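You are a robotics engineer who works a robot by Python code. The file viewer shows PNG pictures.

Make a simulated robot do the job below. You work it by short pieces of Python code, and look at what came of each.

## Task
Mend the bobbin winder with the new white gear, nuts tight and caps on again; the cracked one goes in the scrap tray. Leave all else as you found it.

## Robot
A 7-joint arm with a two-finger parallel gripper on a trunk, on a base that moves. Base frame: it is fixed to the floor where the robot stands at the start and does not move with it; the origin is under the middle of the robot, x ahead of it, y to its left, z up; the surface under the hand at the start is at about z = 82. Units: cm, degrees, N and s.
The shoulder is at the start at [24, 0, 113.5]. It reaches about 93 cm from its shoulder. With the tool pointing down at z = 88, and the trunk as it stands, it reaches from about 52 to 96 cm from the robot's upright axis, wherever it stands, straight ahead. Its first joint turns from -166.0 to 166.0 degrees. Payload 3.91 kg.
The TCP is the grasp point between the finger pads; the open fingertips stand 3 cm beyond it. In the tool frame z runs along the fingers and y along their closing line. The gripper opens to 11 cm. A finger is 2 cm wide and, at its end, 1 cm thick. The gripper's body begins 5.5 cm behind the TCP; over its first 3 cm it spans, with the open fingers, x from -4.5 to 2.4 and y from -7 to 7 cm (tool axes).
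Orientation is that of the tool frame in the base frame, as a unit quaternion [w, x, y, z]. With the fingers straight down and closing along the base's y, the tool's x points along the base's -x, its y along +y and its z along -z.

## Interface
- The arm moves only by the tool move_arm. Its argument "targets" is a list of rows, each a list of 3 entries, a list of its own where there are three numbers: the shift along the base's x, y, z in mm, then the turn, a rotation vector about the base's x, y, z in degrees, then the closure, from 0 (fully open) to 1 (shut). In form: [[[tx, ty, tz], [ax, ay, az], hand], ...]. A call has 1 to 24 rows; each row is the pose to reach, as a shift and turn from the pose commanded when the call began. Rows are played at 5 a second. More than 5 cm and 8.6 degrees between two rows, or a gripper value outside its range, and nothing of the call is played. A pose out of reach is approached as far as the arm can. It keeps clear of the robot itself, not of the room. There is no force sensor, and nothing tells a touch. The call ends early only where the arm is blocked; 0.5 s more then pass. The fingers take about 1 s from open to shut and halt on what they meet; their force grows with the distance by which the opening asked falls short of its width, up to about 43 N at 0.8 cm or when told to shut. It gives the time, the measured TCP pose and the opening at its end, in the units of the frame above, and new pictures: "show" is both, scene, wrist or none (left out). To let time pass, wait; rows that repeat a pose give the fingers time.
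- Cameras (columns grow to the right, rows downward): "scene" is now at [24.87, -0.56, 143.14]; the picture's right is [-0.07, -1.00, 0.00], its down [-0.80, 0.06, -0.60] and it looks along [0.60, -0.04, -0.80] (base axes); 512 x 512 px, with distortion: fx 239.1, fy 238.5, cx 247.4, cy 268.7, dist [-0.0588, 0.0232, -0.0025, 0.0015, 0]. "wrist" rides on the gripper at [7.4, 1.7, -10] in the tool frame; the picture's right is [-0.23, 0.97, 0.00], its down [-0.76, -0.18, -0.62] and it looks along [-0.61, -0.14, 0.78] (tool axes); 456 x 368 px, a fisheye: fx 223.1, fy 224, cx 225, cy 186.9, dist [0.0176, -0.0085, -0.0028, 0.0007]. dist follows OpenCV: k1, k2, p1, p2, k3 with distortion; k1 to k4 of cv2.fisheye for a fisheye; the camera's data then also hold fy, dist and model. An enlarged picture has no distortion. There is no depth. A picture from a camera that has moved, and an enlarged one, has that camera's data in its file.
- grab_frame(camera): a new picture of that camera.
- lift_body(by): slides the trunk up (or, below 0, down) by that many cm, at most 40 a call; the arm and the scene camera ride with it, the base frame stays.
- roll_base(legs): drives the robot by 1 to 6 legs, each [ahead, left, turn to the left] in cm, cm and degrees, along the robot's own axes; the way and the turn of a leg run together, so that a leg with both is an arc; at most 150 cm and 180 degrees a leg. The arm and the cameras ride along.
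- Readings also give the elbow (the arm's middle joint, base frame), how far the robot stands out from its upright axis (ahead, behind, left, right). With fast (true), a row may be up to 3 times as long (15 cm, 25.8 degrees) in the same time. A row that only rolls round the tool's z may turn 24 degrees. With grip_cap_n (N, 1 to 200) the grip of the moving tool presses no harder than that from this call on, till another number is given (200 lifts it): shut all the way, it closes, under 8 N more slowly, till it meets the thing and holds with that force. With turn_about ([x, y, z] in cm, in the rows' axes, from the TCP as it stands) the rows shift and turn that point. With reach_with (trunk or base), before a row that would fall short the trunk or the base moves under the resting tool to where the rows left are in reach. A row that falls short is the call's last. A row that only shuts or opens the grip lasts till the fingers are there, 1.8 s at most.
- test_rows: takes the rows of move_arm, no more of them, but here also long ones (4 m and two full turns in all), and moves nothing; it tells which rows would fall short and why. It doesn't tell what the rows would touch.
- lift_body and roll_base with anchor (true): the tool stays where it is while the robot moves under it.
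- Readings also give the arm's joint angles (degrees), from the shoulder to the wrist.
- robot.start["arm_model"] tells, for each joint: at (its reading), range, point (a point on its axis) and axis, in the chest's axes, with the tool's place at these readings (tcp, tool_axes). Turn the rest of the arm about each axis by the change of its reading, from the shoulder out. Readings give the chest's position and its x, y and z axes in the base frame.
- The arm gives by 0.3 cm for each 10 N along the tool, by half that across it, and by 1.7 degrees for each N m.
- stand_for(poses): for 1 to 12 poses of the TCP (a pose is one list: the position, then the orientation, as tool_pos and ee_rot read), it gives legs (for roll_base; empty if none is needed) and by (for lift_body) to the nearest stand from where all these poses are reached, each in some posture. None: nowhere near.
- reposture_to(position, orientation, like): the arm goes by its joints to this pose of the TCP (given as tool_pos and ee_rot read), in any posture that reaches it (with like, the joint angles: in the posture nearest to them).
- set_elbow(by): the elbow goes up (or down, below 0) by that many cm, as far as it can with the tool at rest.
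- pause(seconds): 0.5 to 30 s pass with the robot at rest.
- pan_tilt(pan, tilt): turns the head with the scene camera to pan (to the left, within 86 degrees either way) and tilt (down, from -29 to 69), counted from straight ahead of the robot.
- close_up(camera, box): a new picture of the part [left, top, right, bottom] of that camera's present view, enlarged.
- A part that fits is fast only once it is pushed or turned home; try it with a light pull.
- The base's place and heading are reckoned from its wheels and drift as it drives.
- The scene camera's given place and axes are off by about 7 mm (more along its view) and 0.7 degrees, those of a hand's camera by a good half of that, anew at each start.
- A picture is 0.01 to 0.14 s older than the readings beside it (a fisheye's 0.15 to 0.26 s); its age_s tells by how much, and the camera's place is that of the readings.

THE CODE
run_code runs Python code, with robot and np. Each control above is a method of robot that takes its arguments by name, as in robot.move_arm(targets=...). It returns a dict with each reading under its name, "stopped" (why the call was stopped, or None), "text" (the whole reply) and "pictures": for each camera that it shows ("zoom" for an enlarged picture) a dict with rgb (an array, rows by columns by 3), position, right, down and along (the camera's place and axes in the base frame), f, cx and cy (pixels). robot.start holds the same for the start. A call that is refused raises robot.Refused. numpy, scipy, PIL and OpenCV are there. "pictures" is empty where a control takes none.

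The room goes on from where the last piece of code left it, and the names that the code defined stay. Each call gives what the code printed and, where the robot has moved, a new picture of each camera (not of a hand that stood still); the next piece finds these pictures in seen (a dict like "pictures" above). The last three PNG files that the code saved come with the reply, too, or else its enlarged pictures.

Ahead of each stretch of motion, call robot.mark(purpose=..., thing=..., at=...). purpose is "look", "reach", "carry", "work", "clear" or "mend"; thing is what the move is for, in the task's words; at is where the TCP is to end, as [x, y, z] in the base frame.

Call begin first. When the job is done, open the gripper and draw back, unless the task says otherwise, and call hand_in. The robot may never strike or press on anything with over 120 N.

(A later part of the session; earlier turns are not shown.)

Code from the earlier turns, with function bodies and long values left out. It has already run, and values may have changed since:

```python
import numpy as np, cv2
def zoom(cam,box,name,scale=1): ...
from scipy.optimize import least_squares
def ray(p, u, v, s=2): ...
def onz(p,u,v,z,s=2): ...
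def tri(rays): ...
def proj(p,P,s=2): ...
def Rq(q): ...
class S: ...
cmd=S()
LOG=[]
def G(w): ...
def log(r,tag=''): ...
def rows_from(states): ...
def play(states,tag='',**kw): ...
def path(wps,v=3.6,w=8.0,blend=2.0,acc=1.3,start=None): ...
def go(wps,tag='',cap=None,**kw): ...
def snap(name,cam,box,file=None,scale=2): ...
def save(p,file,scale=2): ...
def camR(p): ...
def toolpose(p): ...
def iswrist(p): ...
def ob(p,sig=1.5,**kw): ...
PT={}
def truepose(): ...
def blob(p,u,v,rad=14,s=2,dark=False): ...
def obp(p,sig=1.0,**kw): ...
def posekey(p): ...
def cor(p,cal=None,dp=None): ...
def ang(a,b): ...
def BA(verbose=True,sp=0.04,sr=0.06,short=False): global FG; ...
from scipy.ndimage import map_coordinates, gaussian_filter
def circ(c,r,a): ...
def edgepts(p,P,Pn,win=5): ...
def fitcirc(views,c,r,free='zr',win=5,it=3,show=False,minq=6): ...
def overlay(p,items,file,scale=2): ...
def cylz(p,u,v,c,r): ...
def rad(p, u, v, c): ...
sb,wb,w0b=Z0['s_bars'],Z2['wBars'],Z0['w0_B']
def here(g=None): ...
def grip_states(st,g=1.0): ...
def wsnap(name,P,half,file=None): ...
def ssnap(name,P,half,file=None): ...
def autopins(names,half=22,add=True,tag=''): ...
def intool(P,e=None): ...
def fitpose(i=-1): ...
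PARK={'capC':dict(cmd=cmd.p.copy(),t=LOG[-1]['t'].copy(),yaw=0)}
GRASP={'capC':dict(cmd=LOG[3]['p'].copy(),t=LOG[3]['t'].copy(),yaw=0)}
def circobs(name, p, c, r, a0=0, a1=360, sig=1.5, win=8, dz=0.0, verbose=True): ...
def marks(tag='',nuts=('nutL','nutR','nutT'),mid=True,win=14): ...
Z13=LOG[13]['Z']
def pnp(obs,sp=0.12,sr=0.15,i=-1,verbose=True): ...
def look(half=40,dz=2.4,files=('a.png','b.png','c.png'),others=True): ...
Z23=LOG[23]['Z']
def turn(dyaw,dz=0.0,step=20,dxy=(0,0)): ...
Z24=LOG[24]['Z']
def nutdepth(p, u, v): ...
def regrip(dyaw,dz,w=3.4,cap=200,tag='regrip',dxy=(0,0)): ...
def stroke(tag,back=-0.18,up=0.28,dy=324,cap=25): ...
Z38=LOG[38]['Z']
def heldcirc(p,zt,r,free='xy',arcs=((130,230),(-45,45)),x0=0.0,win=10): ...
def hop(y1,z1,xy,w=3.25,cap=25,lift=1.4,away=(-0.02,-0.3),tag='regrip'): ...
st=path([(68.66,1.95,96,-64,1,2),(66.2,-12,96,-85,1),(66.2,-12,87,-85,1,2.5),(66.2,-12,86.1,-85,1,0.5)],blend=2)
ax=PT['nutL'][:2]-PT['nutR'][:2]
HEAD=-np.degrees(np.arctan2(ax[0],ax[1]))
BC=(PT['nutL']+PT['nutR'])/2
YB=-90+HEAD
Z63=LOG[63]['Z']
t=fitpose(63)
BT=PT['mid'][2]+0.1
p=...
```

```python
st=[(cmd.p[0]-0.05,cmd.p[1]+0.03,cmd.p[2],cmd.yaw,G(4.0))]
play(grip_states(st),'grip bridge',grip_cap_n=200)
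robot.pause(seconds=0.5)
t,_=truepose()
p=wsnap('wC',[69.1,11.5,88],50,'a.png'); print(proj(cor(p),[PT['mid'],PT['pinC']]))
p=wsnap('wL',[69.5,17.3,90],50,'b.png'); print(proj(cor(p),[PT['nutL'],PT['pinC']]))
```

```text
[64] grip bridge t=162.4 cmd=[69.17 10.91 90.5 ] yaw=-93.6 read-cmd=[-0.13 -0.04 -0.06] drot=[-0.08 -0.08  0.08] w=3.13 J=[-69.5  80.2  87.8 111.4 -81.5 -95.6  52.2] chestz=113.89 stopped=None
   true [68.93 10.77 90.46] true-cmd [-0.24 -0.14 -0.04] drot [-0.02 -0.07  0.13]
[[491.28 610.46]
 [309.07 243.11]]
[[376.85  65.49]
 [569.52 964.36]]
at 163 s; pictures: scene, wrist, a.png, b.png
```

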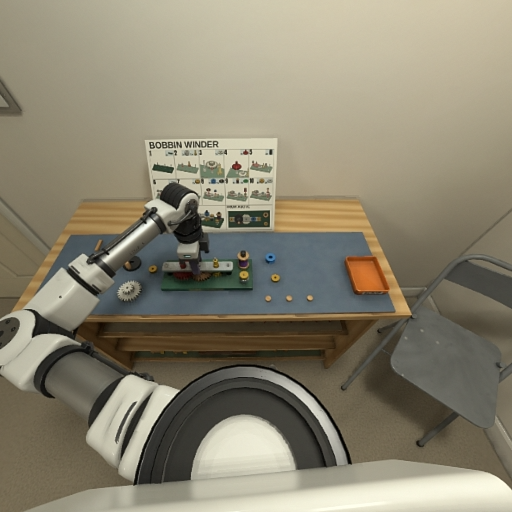

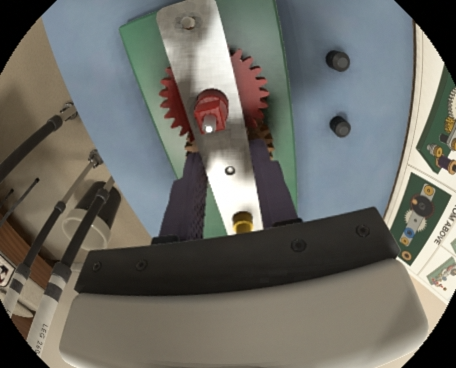

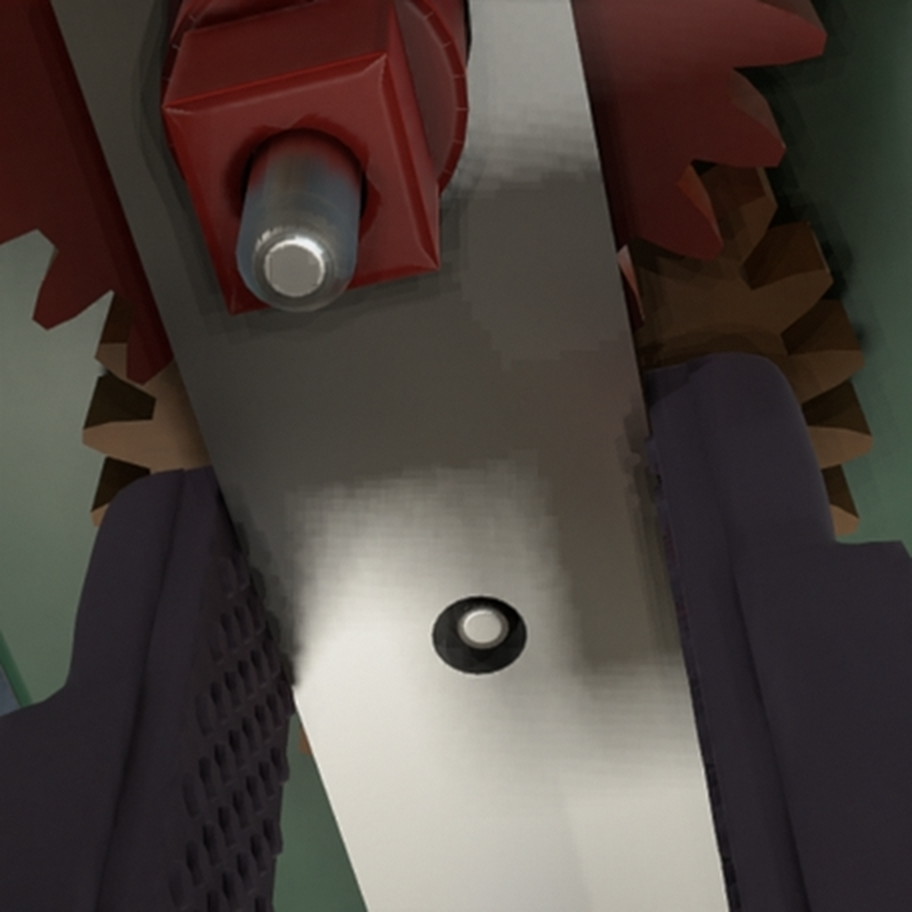

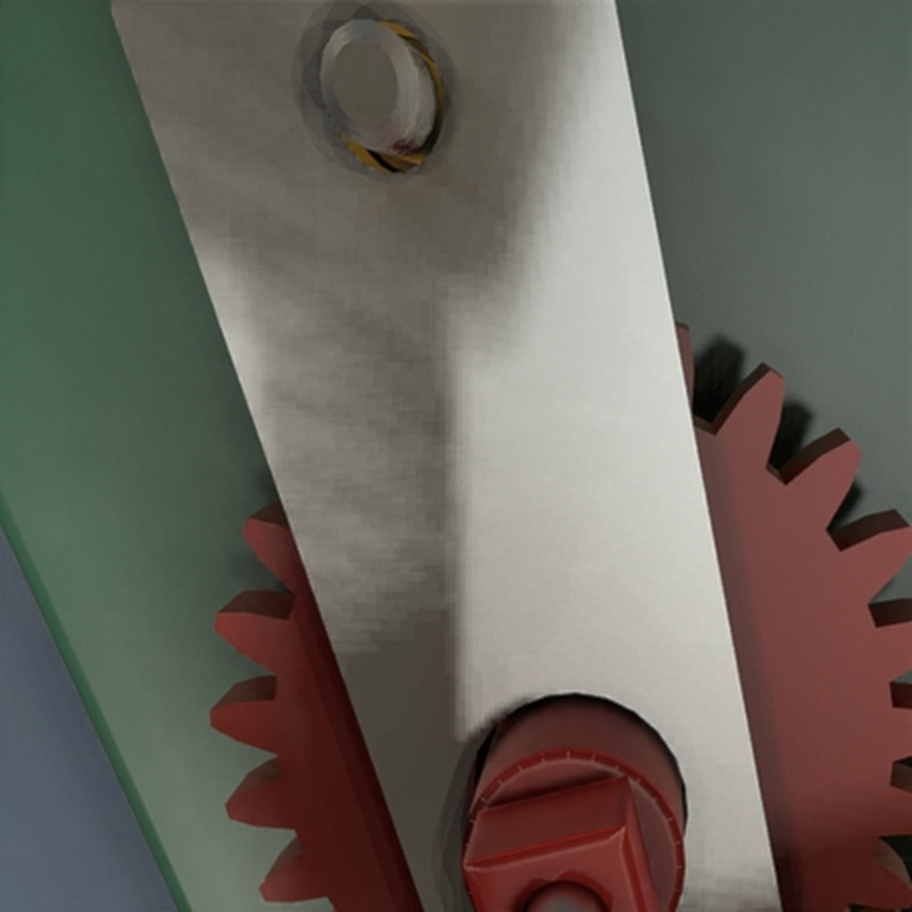

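```python
Z64=LOG[64]['Z']
t=pnp([(PT['mid'],Z64['wC'],483,627,1.5),(PT['pinC'],Z64['wC'],294,266,1.5),(PT['nutL'],Z64['wL'],366,82,2)])
GRASP['bridge']=dict(cmd=cmd.p.copy(),t=t.copy(),yaw=cmd.yaw)
robot.mark(purpose='carry',thing='bridge',at=[84.1,39.6,86.6])
e=go([(69.2,10.91,90.7,YB,1,0.3),(69.2,10.91,93.0,YB,1,0.45),(69.2,10.91,96.0,YB,1,0.8)],'lift bridge',blend=0.1)
robot.pause(seconds=0.5)
t,_=truepose()
p=wsnap('wC',t+[0,1.5,-2.2],55,'a.png'); p=wsnap('wL',t+[0.4,7,-2.2],55,'b.png'); ssnap('sC',[69,10.5,89],42,'c.png')
```

```text
pnp [ 0.09  0.01  0.03  0.09  0.04 -0.09] res [-0.22 -0.28  0.37  0.1  -0.32  0.02]
   fit -1 [69.02 10.83 90.36] fit-cmd [-0.15 -0.08 -0.14] drot [ 0.07 -0.06  0.16]
[65] lift bridge t=165.3 cmd=[69.2  10.91 96.  ] yaw=-93.6 read-cmd=[-0.02  0.09  0.07] drot=[-0.08 -0.08  0.08] w=3.13 J=[-68.6  84.2  82.1 111.2 -87.3 -99.4  51.5] chestz=114.03 stopped=None
   true [69.13 10.93 95.84] true-cmd [-0.07  0.02 -0.16] drot [ 0.04 -0.07  0.21]
at 166 s; pictures: scene, wrist, a.png, b.png, c.png
```

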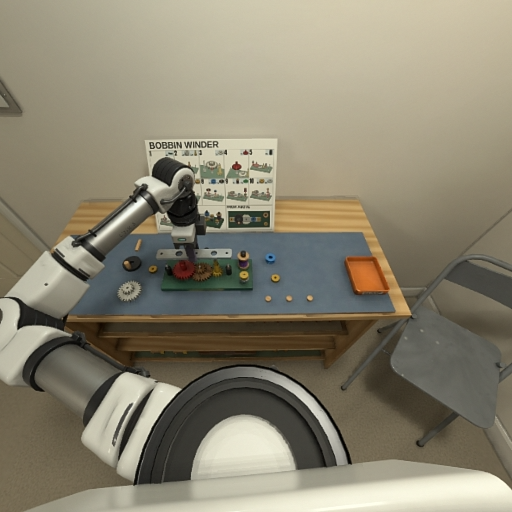

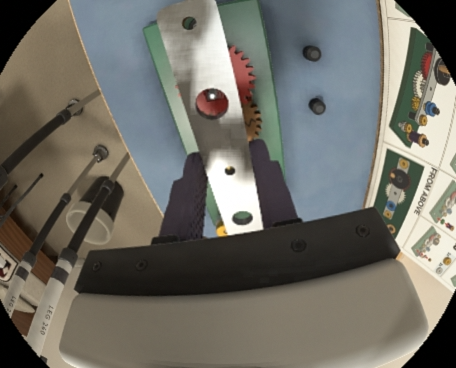

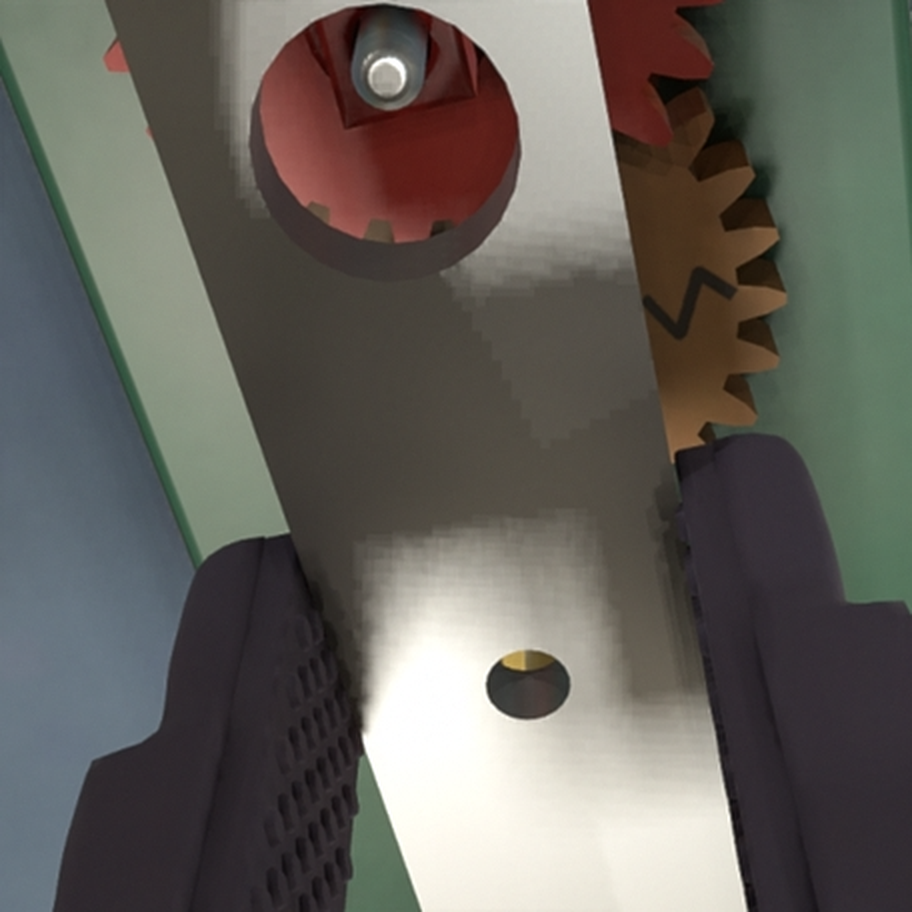

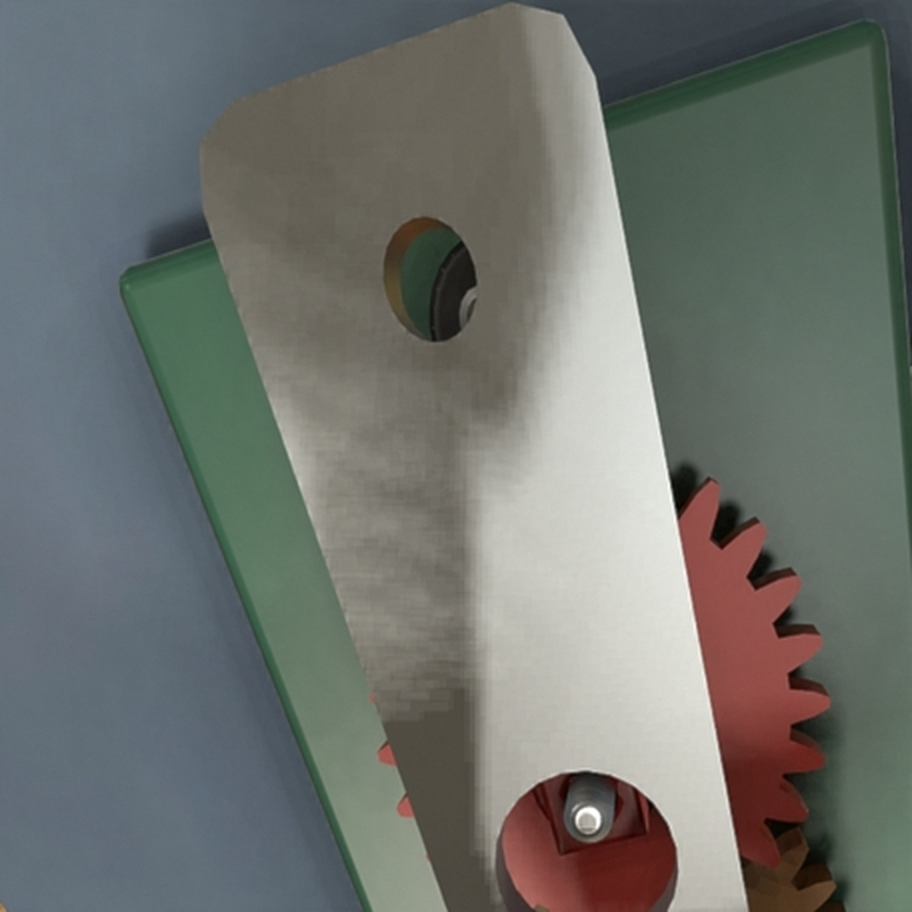

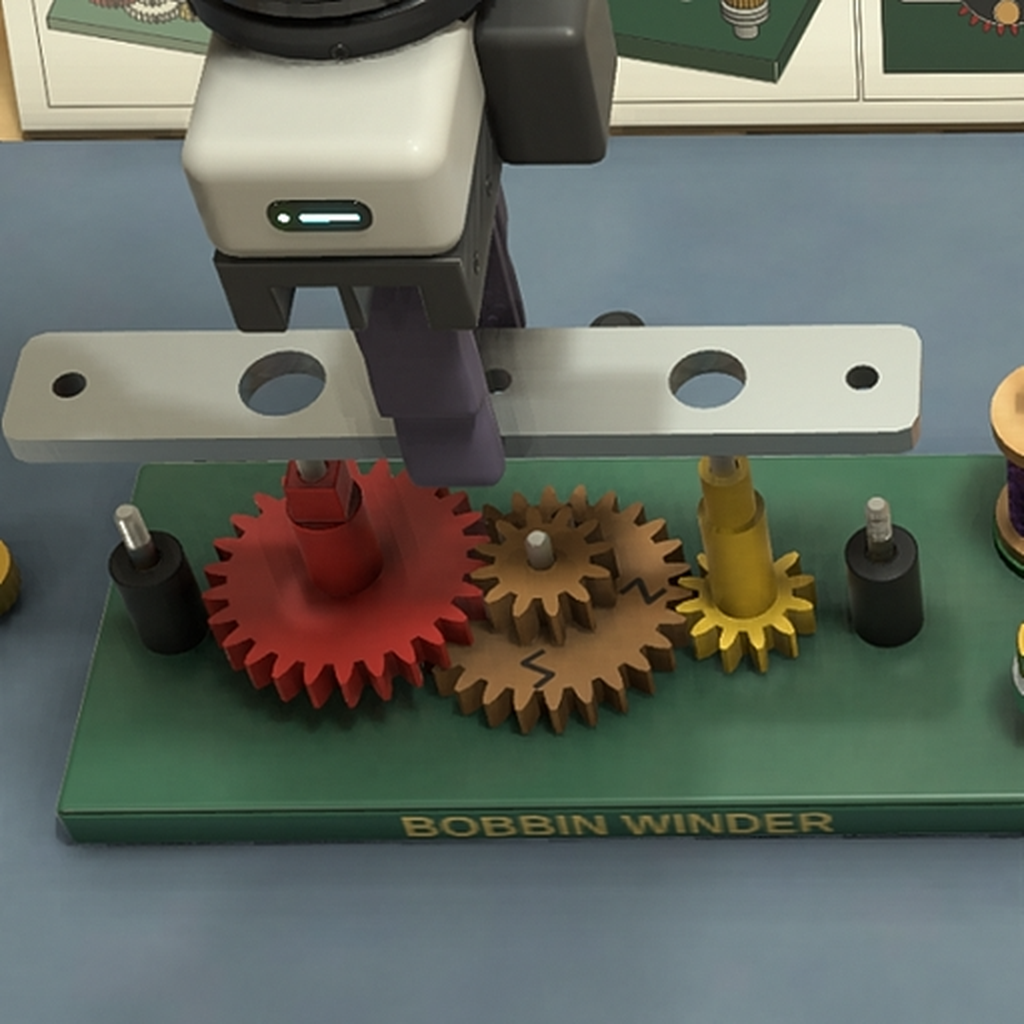

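```python
pts=[]
for a,b,c in [((829,535),(110,472),(139,474)),((781,535),(150,466),(173,468)),((884,373),(68,608),(173,593)),((840,374),(102,605),(204,590)),((192,541),(685,396),(624,407)),((140,542),(727,391),(662,404)),((266,378),(582,548),(634,536)),((223,379),(619,544),(667,532))]:
    pts.append(tri([ray(cor(sb),*a),ray(cor(wb),*b),ray(cor(w0b),*c)])[0])
pts=np.array(pts); print(pts[:4].mean(0),pts[4:].mean(0),pts.mean(0))
st=path([(71,15,96.6,YB,1,3),(83.9,39.6,95,YB,1,3.2),(83.9,39.6,88,YB,1,2.2),(83.9,39.6,87.2,YB,1,0.6)],blend=3)
print(robot.test_rows(targets=rows_from(st))['text'])
play(st,'bridge over bars')
robot.pause(seconds=0.5)
t,_=truepose()
p=wsnap('wL',t+[0.4,6,-2.6],55,'b.png'); ssnap('sC',[84,39.6,84],36,'c.png')
```

```text
[83.57 32.64 83.45] [84.45 46.65 83.45] [84.01 39.65 83.45]
every row is in reach
[66] bridge over bars t=169.3 cmd=[83.9 39.6 87.2] yaw=-93.6 read-cmd=[-0.24  0.1   0.28] drot=[-0.01 -0.16  0.08] w=0.01 J=[-45.4  83.1  80.8  23.7 -78.9 -87.2 115.5] chestz=114.08 stopped=None
   true [83.61 39.78 87.43] true-cmd [-0.29  0.18  0.23] drot [ 0.   -0.13  0.18]
at 170 s; pictures: scene, wrist, b.png, c.png
```

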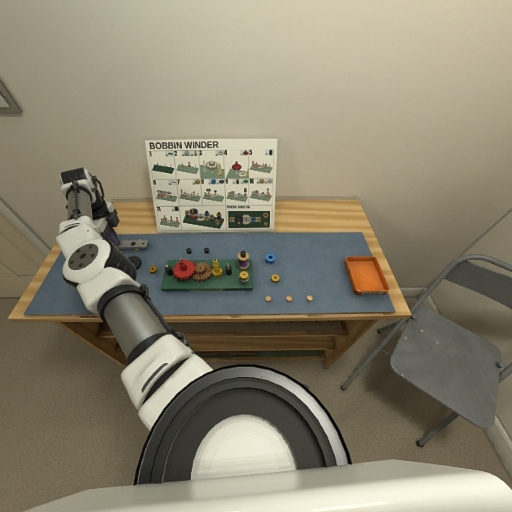

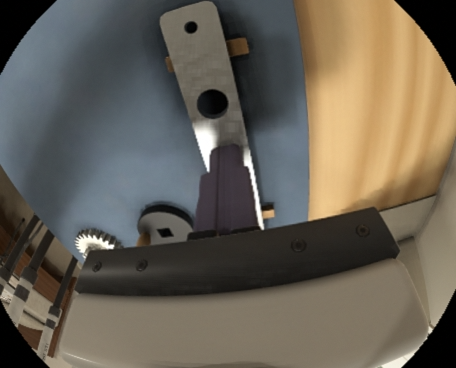

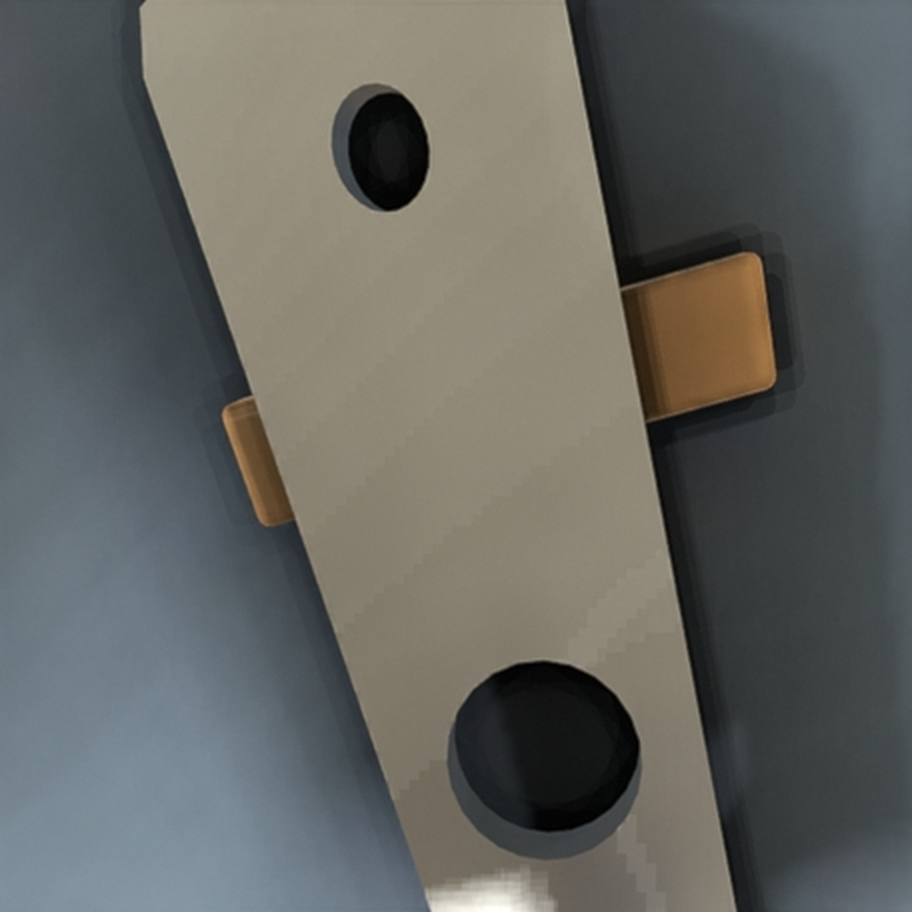

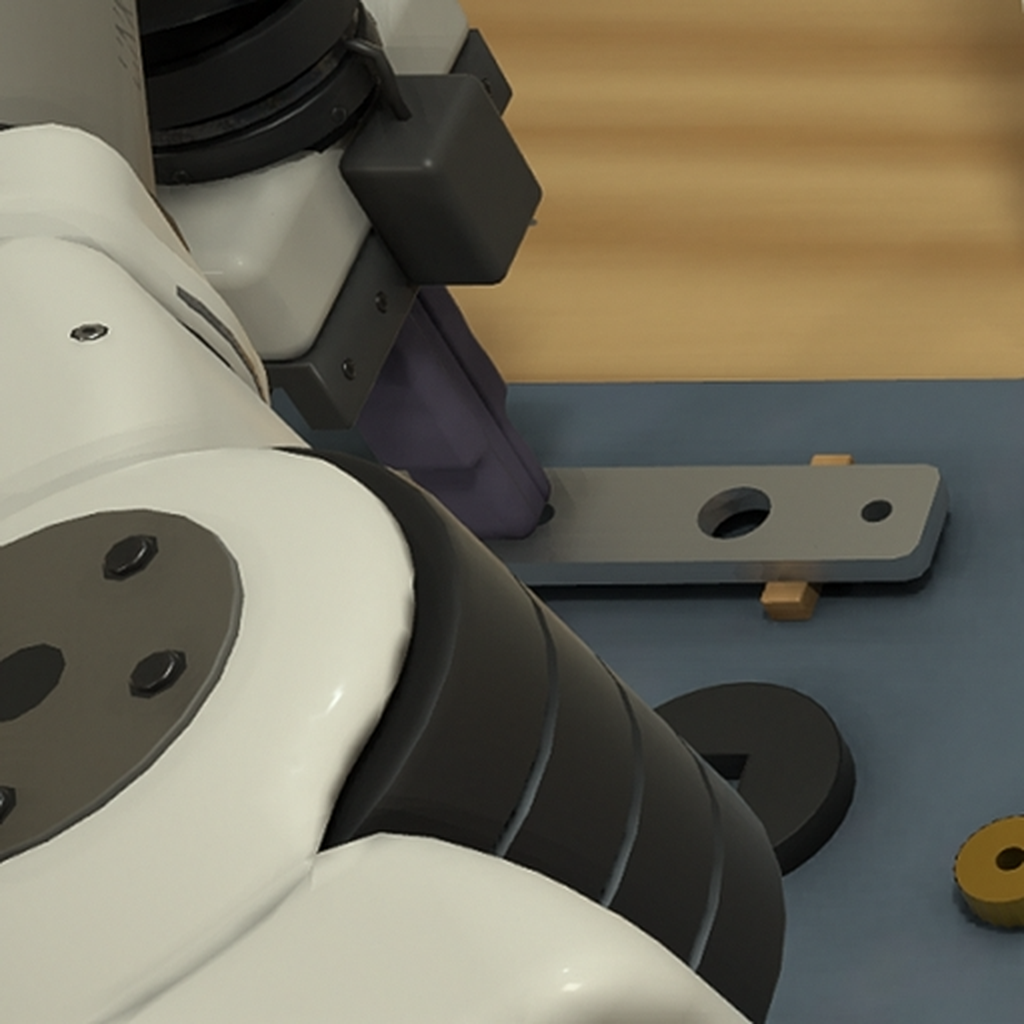

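```python
robot.mark(purpose='mend',thing='bridge',at=[83.9,39.6,92])
e=go([(83.85,39.62,88.5,YB,1,0.7),(83.5,39.3,92.5,YB,G(3.0),2)],'off bridge',blend=0.5)
robot.pause(seconds=0.5)
t,_=truepose()
p=wsnap('wL',[84.2,46,84.2],45,'a.png'); p=wsnap('wR',[83.3,36,84.2],45,'b.png'); ssnap('sC',[84,39.6,84],36,'c.png')
```

```text
[67] off bridge t=171.2 cmd=[83.5 39.3 92.5] yaw=-93.6 read-cmd=[0.16 0.12 0.04] drot=[0.   0.   0.08] w=2.99 J=[-48.5  85.4  79.   30.6 -78.1 -91.4 112.1] chestz=114.99 stopped=None
   true [83.52 39.35 92.48] true-cmd [ 0.02  0.05 -0.02] drot [ 0.02 -0.18  0.14]
at 172 s; pictures: scene, wrist, a.png, b.png, c.png
```

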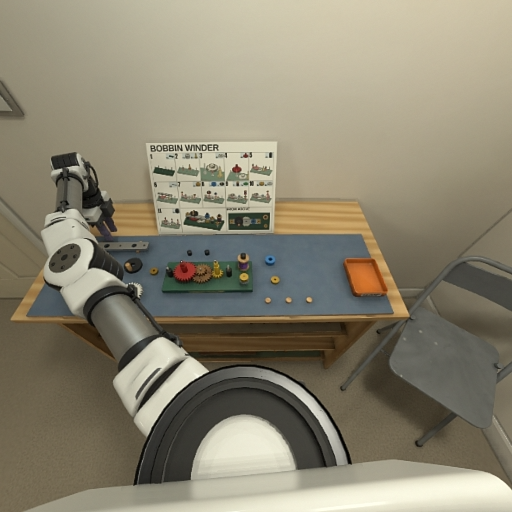

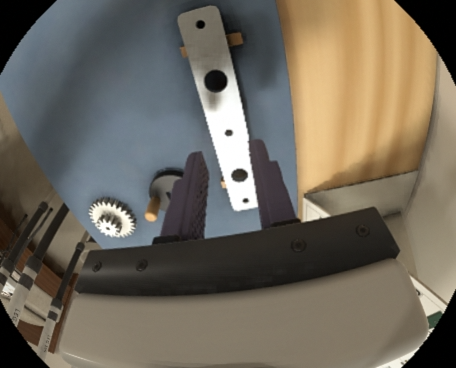

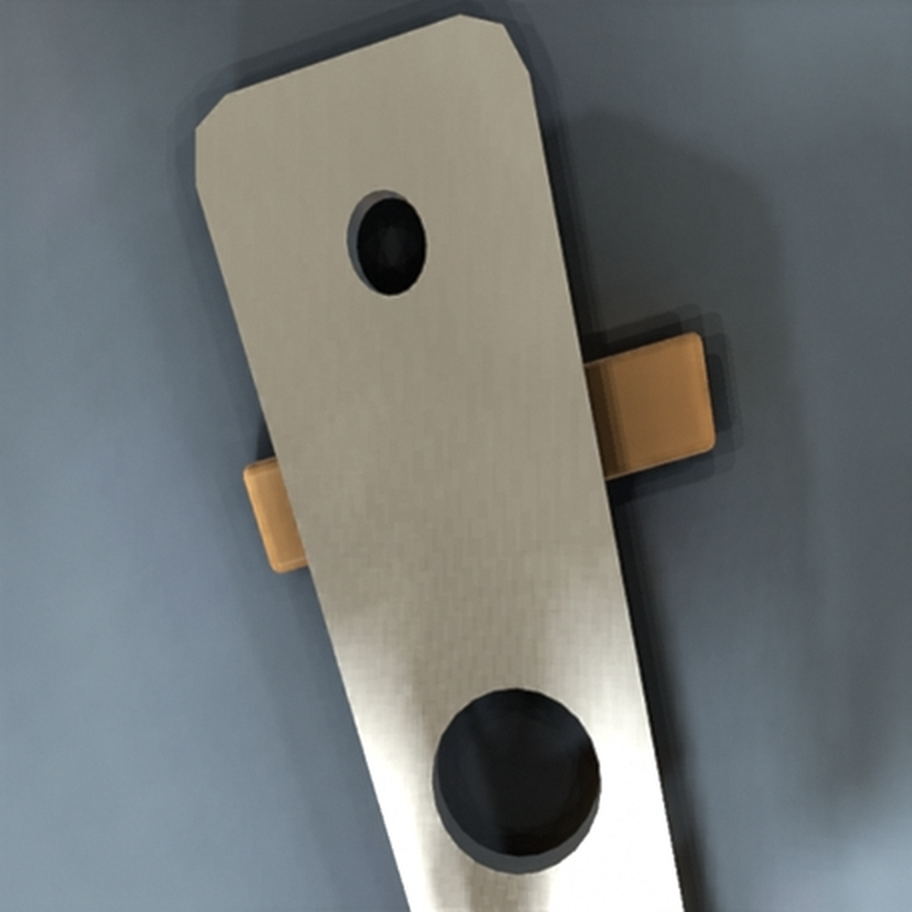

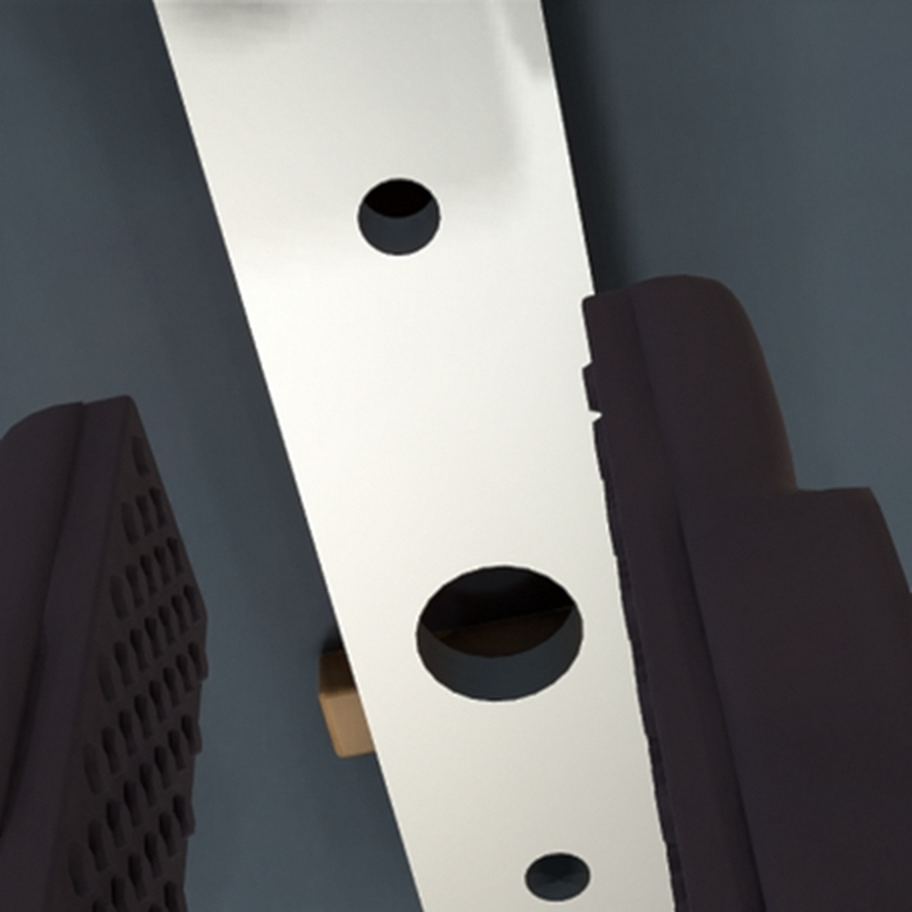

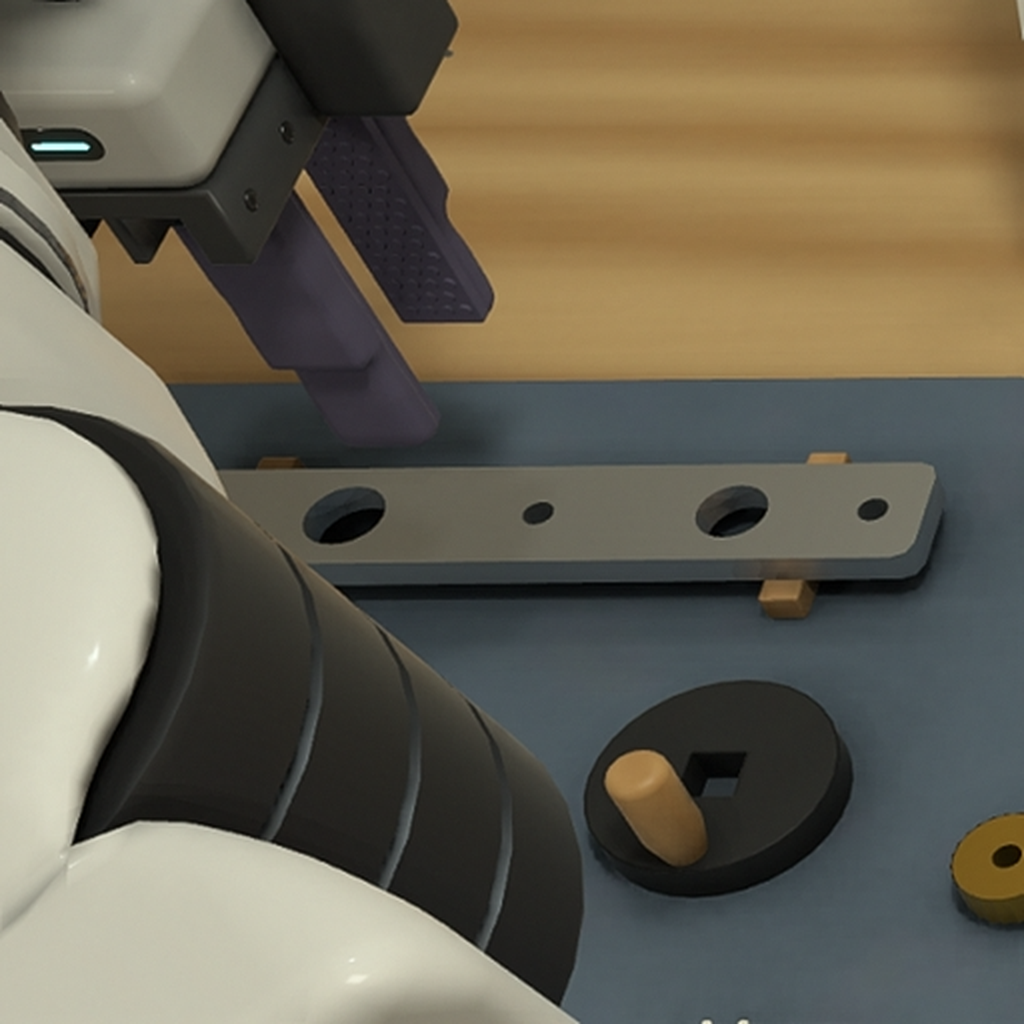

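```python
p=ssnap('sG',[69.0,10.2,86],27,'a.png')
def gearline(c,N,ph,m=0.24,a0=0,a1=360,dense=True):
    rp=N*m/2; ra=rp+m; rf=rp-1.25*m; pts=[]
    for k in range(N):
        a=ph+k*360/N
        if not ((a-a0)%360<=(a1-a0)): continue
        for r,h in ((rf,0.21),(rp-0.5*m,0.2),(rp,0.17),(rp+0.5*m,0.125),(ra,0.06)):
            for s in (-1,1):
                b=np.radians(a)+s*h/r; pts.append([c[0]+r*np.cos(b),c[1]+r*np.sin(b),c[2]])
    return np.array(pts)
def phase(p,c,N,a0=0,a1=360,m=0.24,dr=0.3,tol=22):
    q=cor(p); im=p['rgb'].astype(float); n=int((a1-a0)/(360/N)); a1=a0+n*360/N
    a=np.linspace(a0,a1,n*40,endpoint=False); rp=N*m/2
    def samp(r):
        uv=proj(q,circ(c,r,a),1); return np.stack([map_coordinates(im[...,k],[uv[:,1],uv[:,0]],order=1,mode='nearest') for k in range(3)],1)
    ref=samp(rp-1.6*m); ref=np.stack([gaussian_filter(ref[:,k],20,mode='nearest') for k in range(3)],1)
    out=[]
    for r in (rp-0.2*m,rp+0.2*m,rp+0.55*m):
        d=np.linalg.norm(samp(r)-ref,axis=1); w=np.exp(-(d/tol)**2)
        z=(w*np.exp(1j*N*np.radians(a))).mean(); out.append((np.degrees(np.angle(z))/N,abs(z),w.mean()))
    return np.array(out)
M,Cc,Bc=PT['mid'],PT['pinC'],PT['pinB']
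print('pinion top',rad(p,512,455,M))
Z67=LOG[67]['Z']
```

```text
pinion top [ 0.14 87.41]
at 172 s; pictures: a.png
```

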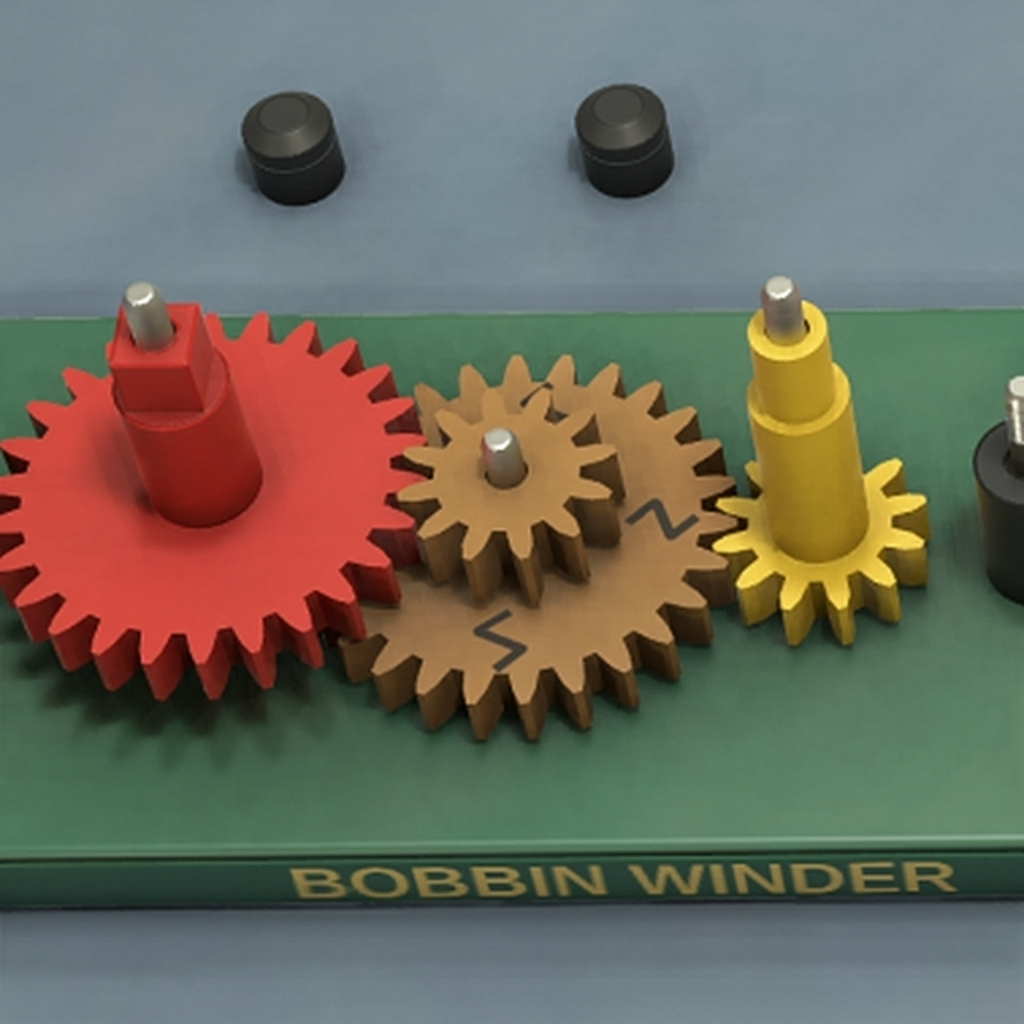

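```python
robot.mark(purpose='reach',thing='red gear',at=[69.33,14.97,90.2])
e=go([(81,35.5,97,-80,G(3.2),3),(69.48,15.02,97.5,-8,G(3.2),3.2),(69.48,15.02,95.6,HEAD,G(3.2),1.3)],'above red',blend=2.5)
robot.pause(seconds=0.5)
t,_=truepose()
p=wsnap('wC',[69.3,15,87.3],55,'a.png'); print(proj(cor(p),[PT['mid'],PT['pinC'],PT['nutL']]))
p=wsnap('wR',[68.9,7.5,86.5],50,'b.png'); print(proj(cor(p),[PT['mid'],PT['pinB'],PT['nutR']]))
p=wsnap('wL',PT['nutL'],25,'c.png'); print(proj(cor(p),[PT['nutL']]))
```

```text
[68] above red t=175.0 cmd=[69.48 15.02 95.6 ] yaw=-3.6 read-cmd=[-0.08 -0.16 -0.08] drot=[ 0.22 -0.24  0.09] w=3.21 J=[-72.3  85.1  84.9 108.6 -86.7 -96.3 -32.4] chestz=114.97 stopped=None
   true [69.37 14.99 95.39] true-cmd [-0.11 -0.03 -0.21] drot [ 0.1  -0.17  0.04]
[[ 54.65 608.6 ]
 [456.56 685.65]
 [906.38 470.22]]
[[693.88 506.27]
 [195.32 770.75]
 [ 16.82 701.35]]
[[428.62 484.21]]
at 176 s; pictures: scene, wrist, a.png, b.png, c.png
```

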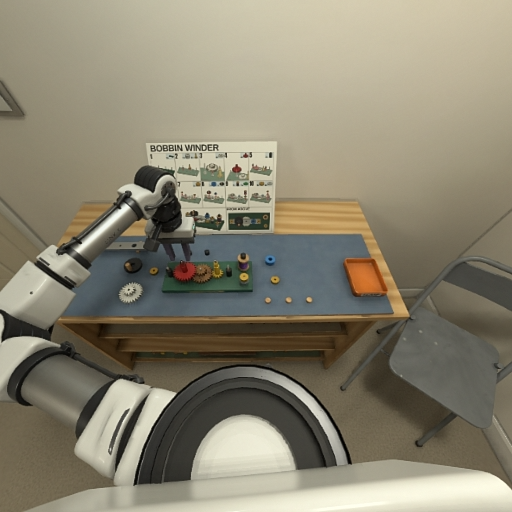

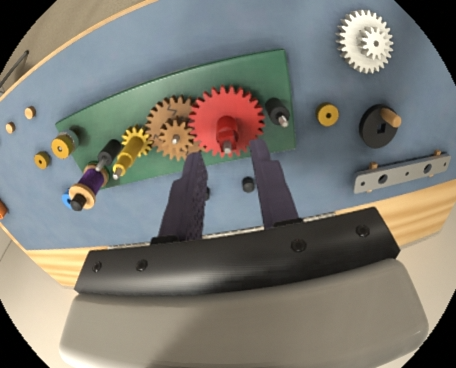

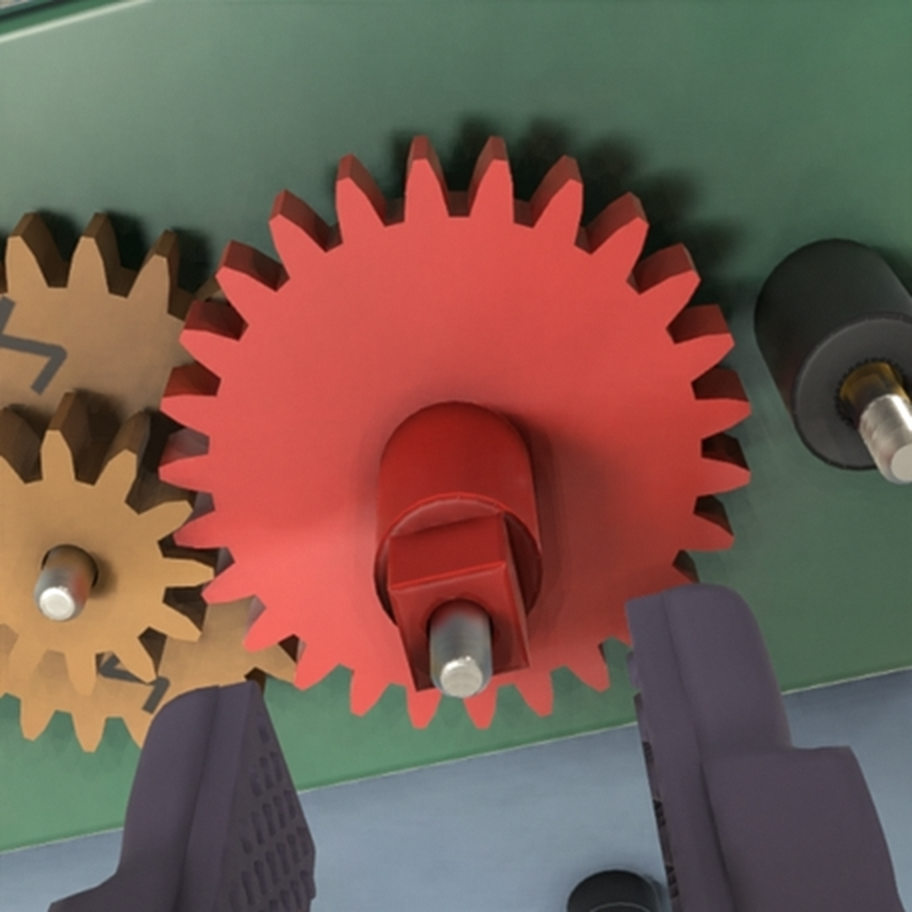

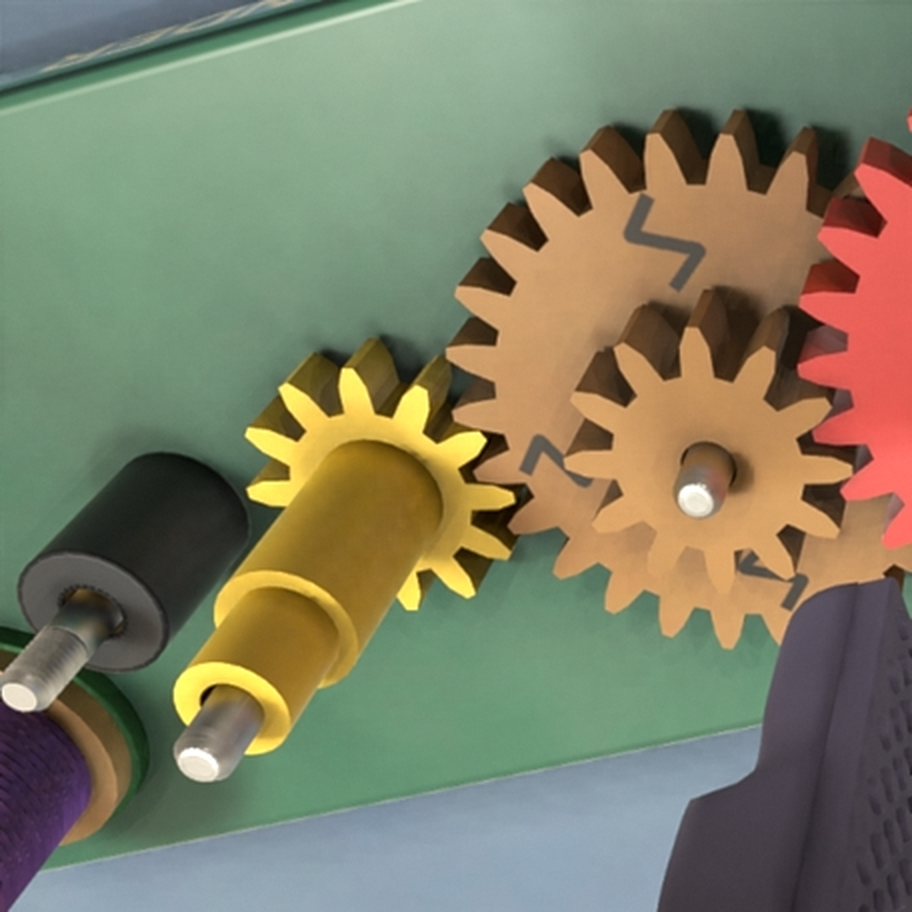

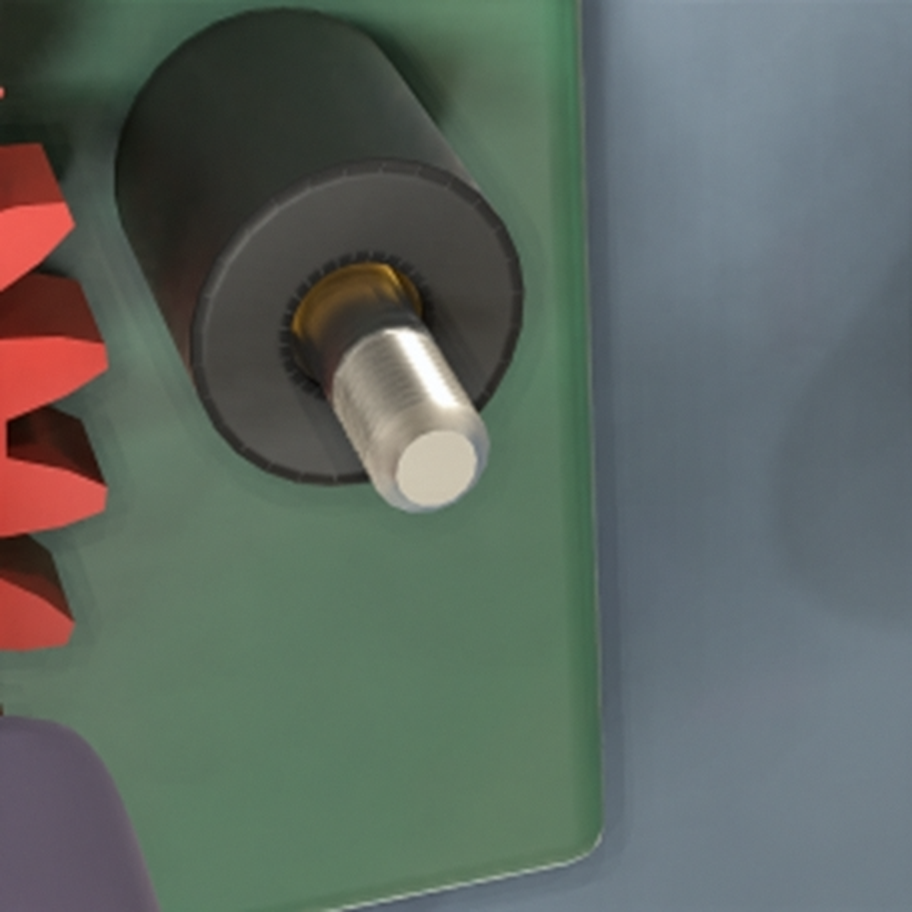

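```python
Z68=LOG[68]['Z']
ob(Z68['wC'],1.5,pinC=(461,679),mid=(57,603)); ob(Z68['wR'],1.5,mid=(697,500),pinB=(199,765),nutR=(20,697)); ob(Z68['wL'],2,nutL=(436,468))
ob(Z67['sG'],2,pinC=(140,292),mid=(498,438),pinB=(779,286),pkC=(283,114),pkB=(619,106))
BA(sp=0.09,sr=0.1,short=True); t=fitpose(68)
MOD=0.24
def hth(r,N):
    rp=N*MOD/2; return TH[N][0]-TH[N][1]*(r-rp)-TH[N][2]*(r-rp)**2
TH={28:[0.165,0.36,0.35],12:[0.16,0.36,0.6]}
def gearpts(c,N,ph,a0=0,a1=360):
    rp=N*MOD/2; P=[];Pn=[];info=[]
    for k in range(N):
        a=ph+k*360/N
        if (a-a0)%360>(a1-a0): continue
        for r in rp+MOD*np.array([-0.7,-0.35,0,0.35,0.7]):
            for s in (-1,1):
                b=np.radians(a)+s*hth(r,N)/r; q=[c[0]+r*np.cos(b),c[1]+r*np.sin(b),c[2]]
                P.append(q); b2=b+s*0.01/r; r2=r+0.003; Pn.append([c[0]+r2*np.cos(b2),c[1]+r2*np.sin(b2),c[2]]); info.append((k,s))
        b=np.radians(a); r=rp+MOD
        P.append([c[0]+r*np.cos(b),c[1]+r*np.sin(b),c[2]]); Pn.append([c[0]+(r+.01)*np.cos(b),c[1]+(r+.01)*np.sin(b),c[2]]); info.append((k,0))
    return np.array(P),np.array(Pn),np.array(info)
def fitgear(views,c,N,ph,free='xyzp',win=4,it=4,shape=False):
    x=np.array([c[0],c[1],c[2],ph],float); idx=['xyzp'.index(k) for k in free]; rp=N*MOD/2
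    for i in range(it):
        data=[]
        for p,a0,a1 in views:
            P,Pn,info=gearpts(x[:3],N,x[3],a0,a1); e,g=edgepts(p,P,Pn,win if i<2 else max(2,win/2)); q=cor(p); ok=g>5
            D=np.array([ray(q,u,v)[1] for u,v in e[ok]]); data.append((q['position'],D,p['f'],info[ok]))
        def f(y):
            xx=x.copy(); xx[idx]=y[:len(idx)]; th=y[len(idx):] if shape else TH[N]; res=[]
            for o,D,ff,info in data:
                t=(xx[2]-o[2])/D[:,2]; Q=(o+D*t[:,None])[:,:2]-xx[:2]; r=np.linalg.norm(Q,axis=1)
                da=np.arctan2(Q[:,1],Q[:,0])-np.radians(xx[3]+info[:,0]*360/N); da=(da+np.pi)%(2*np.pi)-np.pi
                h=th[0]-th[1]*(r-rp)-th[2]*(r-rp)**2
                d=np.where(info[:,1]==0,r-rp-MOD,da*r*info[:,1]-h); res+=list(d*ff/t)
            return np.array(res)
        s=least_squares(f,np.r_[x[idx],TH[N] if shape else []],loss='cauchy',f_scale=0.6); x[idx]=s.x[:len(idx)]
        if shape: TH[N]=list(s.x[len(idx):])
    return x,len(s.fun),round(float(np.median(np.abs(s.fun))),2)
M,Cc,Bc=PT['mid'],PT['pinC'],PT['pinB']; A0=270+HEAD
red=fitgear([(Z68['wC'],0,360),(Z67['sG'],120,360)],[Cc[0],Cc[1],86.75],28,A0,shape=True); print('red',red,TH)
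pin=fitgear([(Z68['wR'],0,360),(Z67['sG'],0,360)],[M[0],M[1],86.9],12,A0+15,shape=True); print('pinion',pin,TH)
big=fitgear([(Z68['wR'],140,340),(Z67['sG'],150,380)],[M[0],M[1],85.5],28,A0); print('big',big)
yel=fitgear([(Z68['wR'],20,260),(Z67['sG'],80,310)],[Bc[0],Bc[1],85.5],12,A0+15); print('yel',yel); print(A0)
overlay(Z68['wR'],[gearpts(r[0][:3],N,r[0][3])[0] for r,N in ((red,28),(pin,12),(big,28),(yel,12))],'a.png')
```

```text
w [-0.13 -0.    0.18 -0.17 -0.22 -0.38] [0.09 0.06 0.06 0.02 0.04 0.05]
s [ 0.14  0.35  0.23 -0.32 -0.28  0.81] [0.15 0.14 0.09 0.17 0.19 0.16]
fg [0.97 3.  ] [0.01 0.05] {'s1': 7.57, 's2': 3.42, 'w0': 11.2, 'w1': 7.6, 'w12': 4.58, 'w2': 3.82, 'w7': 3.19}
capB [68.69  5.41 92.32] [0.03 0.03 0.07]
capC [69.31 14.98 92.3 ] [0.03 0.02 0.07]
capS [70.9  -2.68 90.96] [0.03 0.05 0.07]
gear [64.76 31.52 85.14] [0.04 0.04 0.08]
mid [69.02 10.18 87.88] [0.02 0.03 0.06]
nutL [69.63 19.77 89.11] [0.02 0.02 0.06]
nutR [68.49  1.89 89.11] [0.03 0.04 0.07]
nutT [65.09 -2.52 87.71] [0.03 0.05 0.07]
pinB [68.72  5.38 91.6 ] [0.03 0.03 0.07]
pinC [69.33 14.97 91.59] [0.02 0.02 0.06]
pkB [79.08  9.03 84.23] [0.1  0.04 0.16]
pkC [79.41 14.97 84.16] [0.13 0.04 0.2 ]
chi2 81.66864139390356 dof 224
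  big capC [296 351] [3.77 0.45]
   fit 68 [69.41 14.93 95.42] fit-cmd [-0.07 -0.09 -0.18] drot [ 0.11 -0.21 -0.02]
red (array([ 69.34,  15.  ,  86.68, 266.21]), 220, 1.08) {28: [np.float64(0.148923614931025), np.float64(0.20730107614873763), np.float64(1.168434229185557)], 12: [0.16, 0.36, 0.6]}
pinion (array([ 69.  ,  10.17,  87.02, 281.38]), 252, 0.25) {28: [np.float64(0.148923614931025), np.float64(0.20730107614873763), np.float64(1.168434229185557)], 12: [np.float64(0.17719304735036243), np.float64(0.15937105640376373), np.float64(0.6415489032474121)]}
big (array([ 69.01,  10.26,  85.43, 266.25]), 171, 1.11)
yel (array([ 68.66,   5.35,  85.61, 281.7 ]), 157, 0.26)
266.3575482297628
at 176 s; pictures: a.png
```

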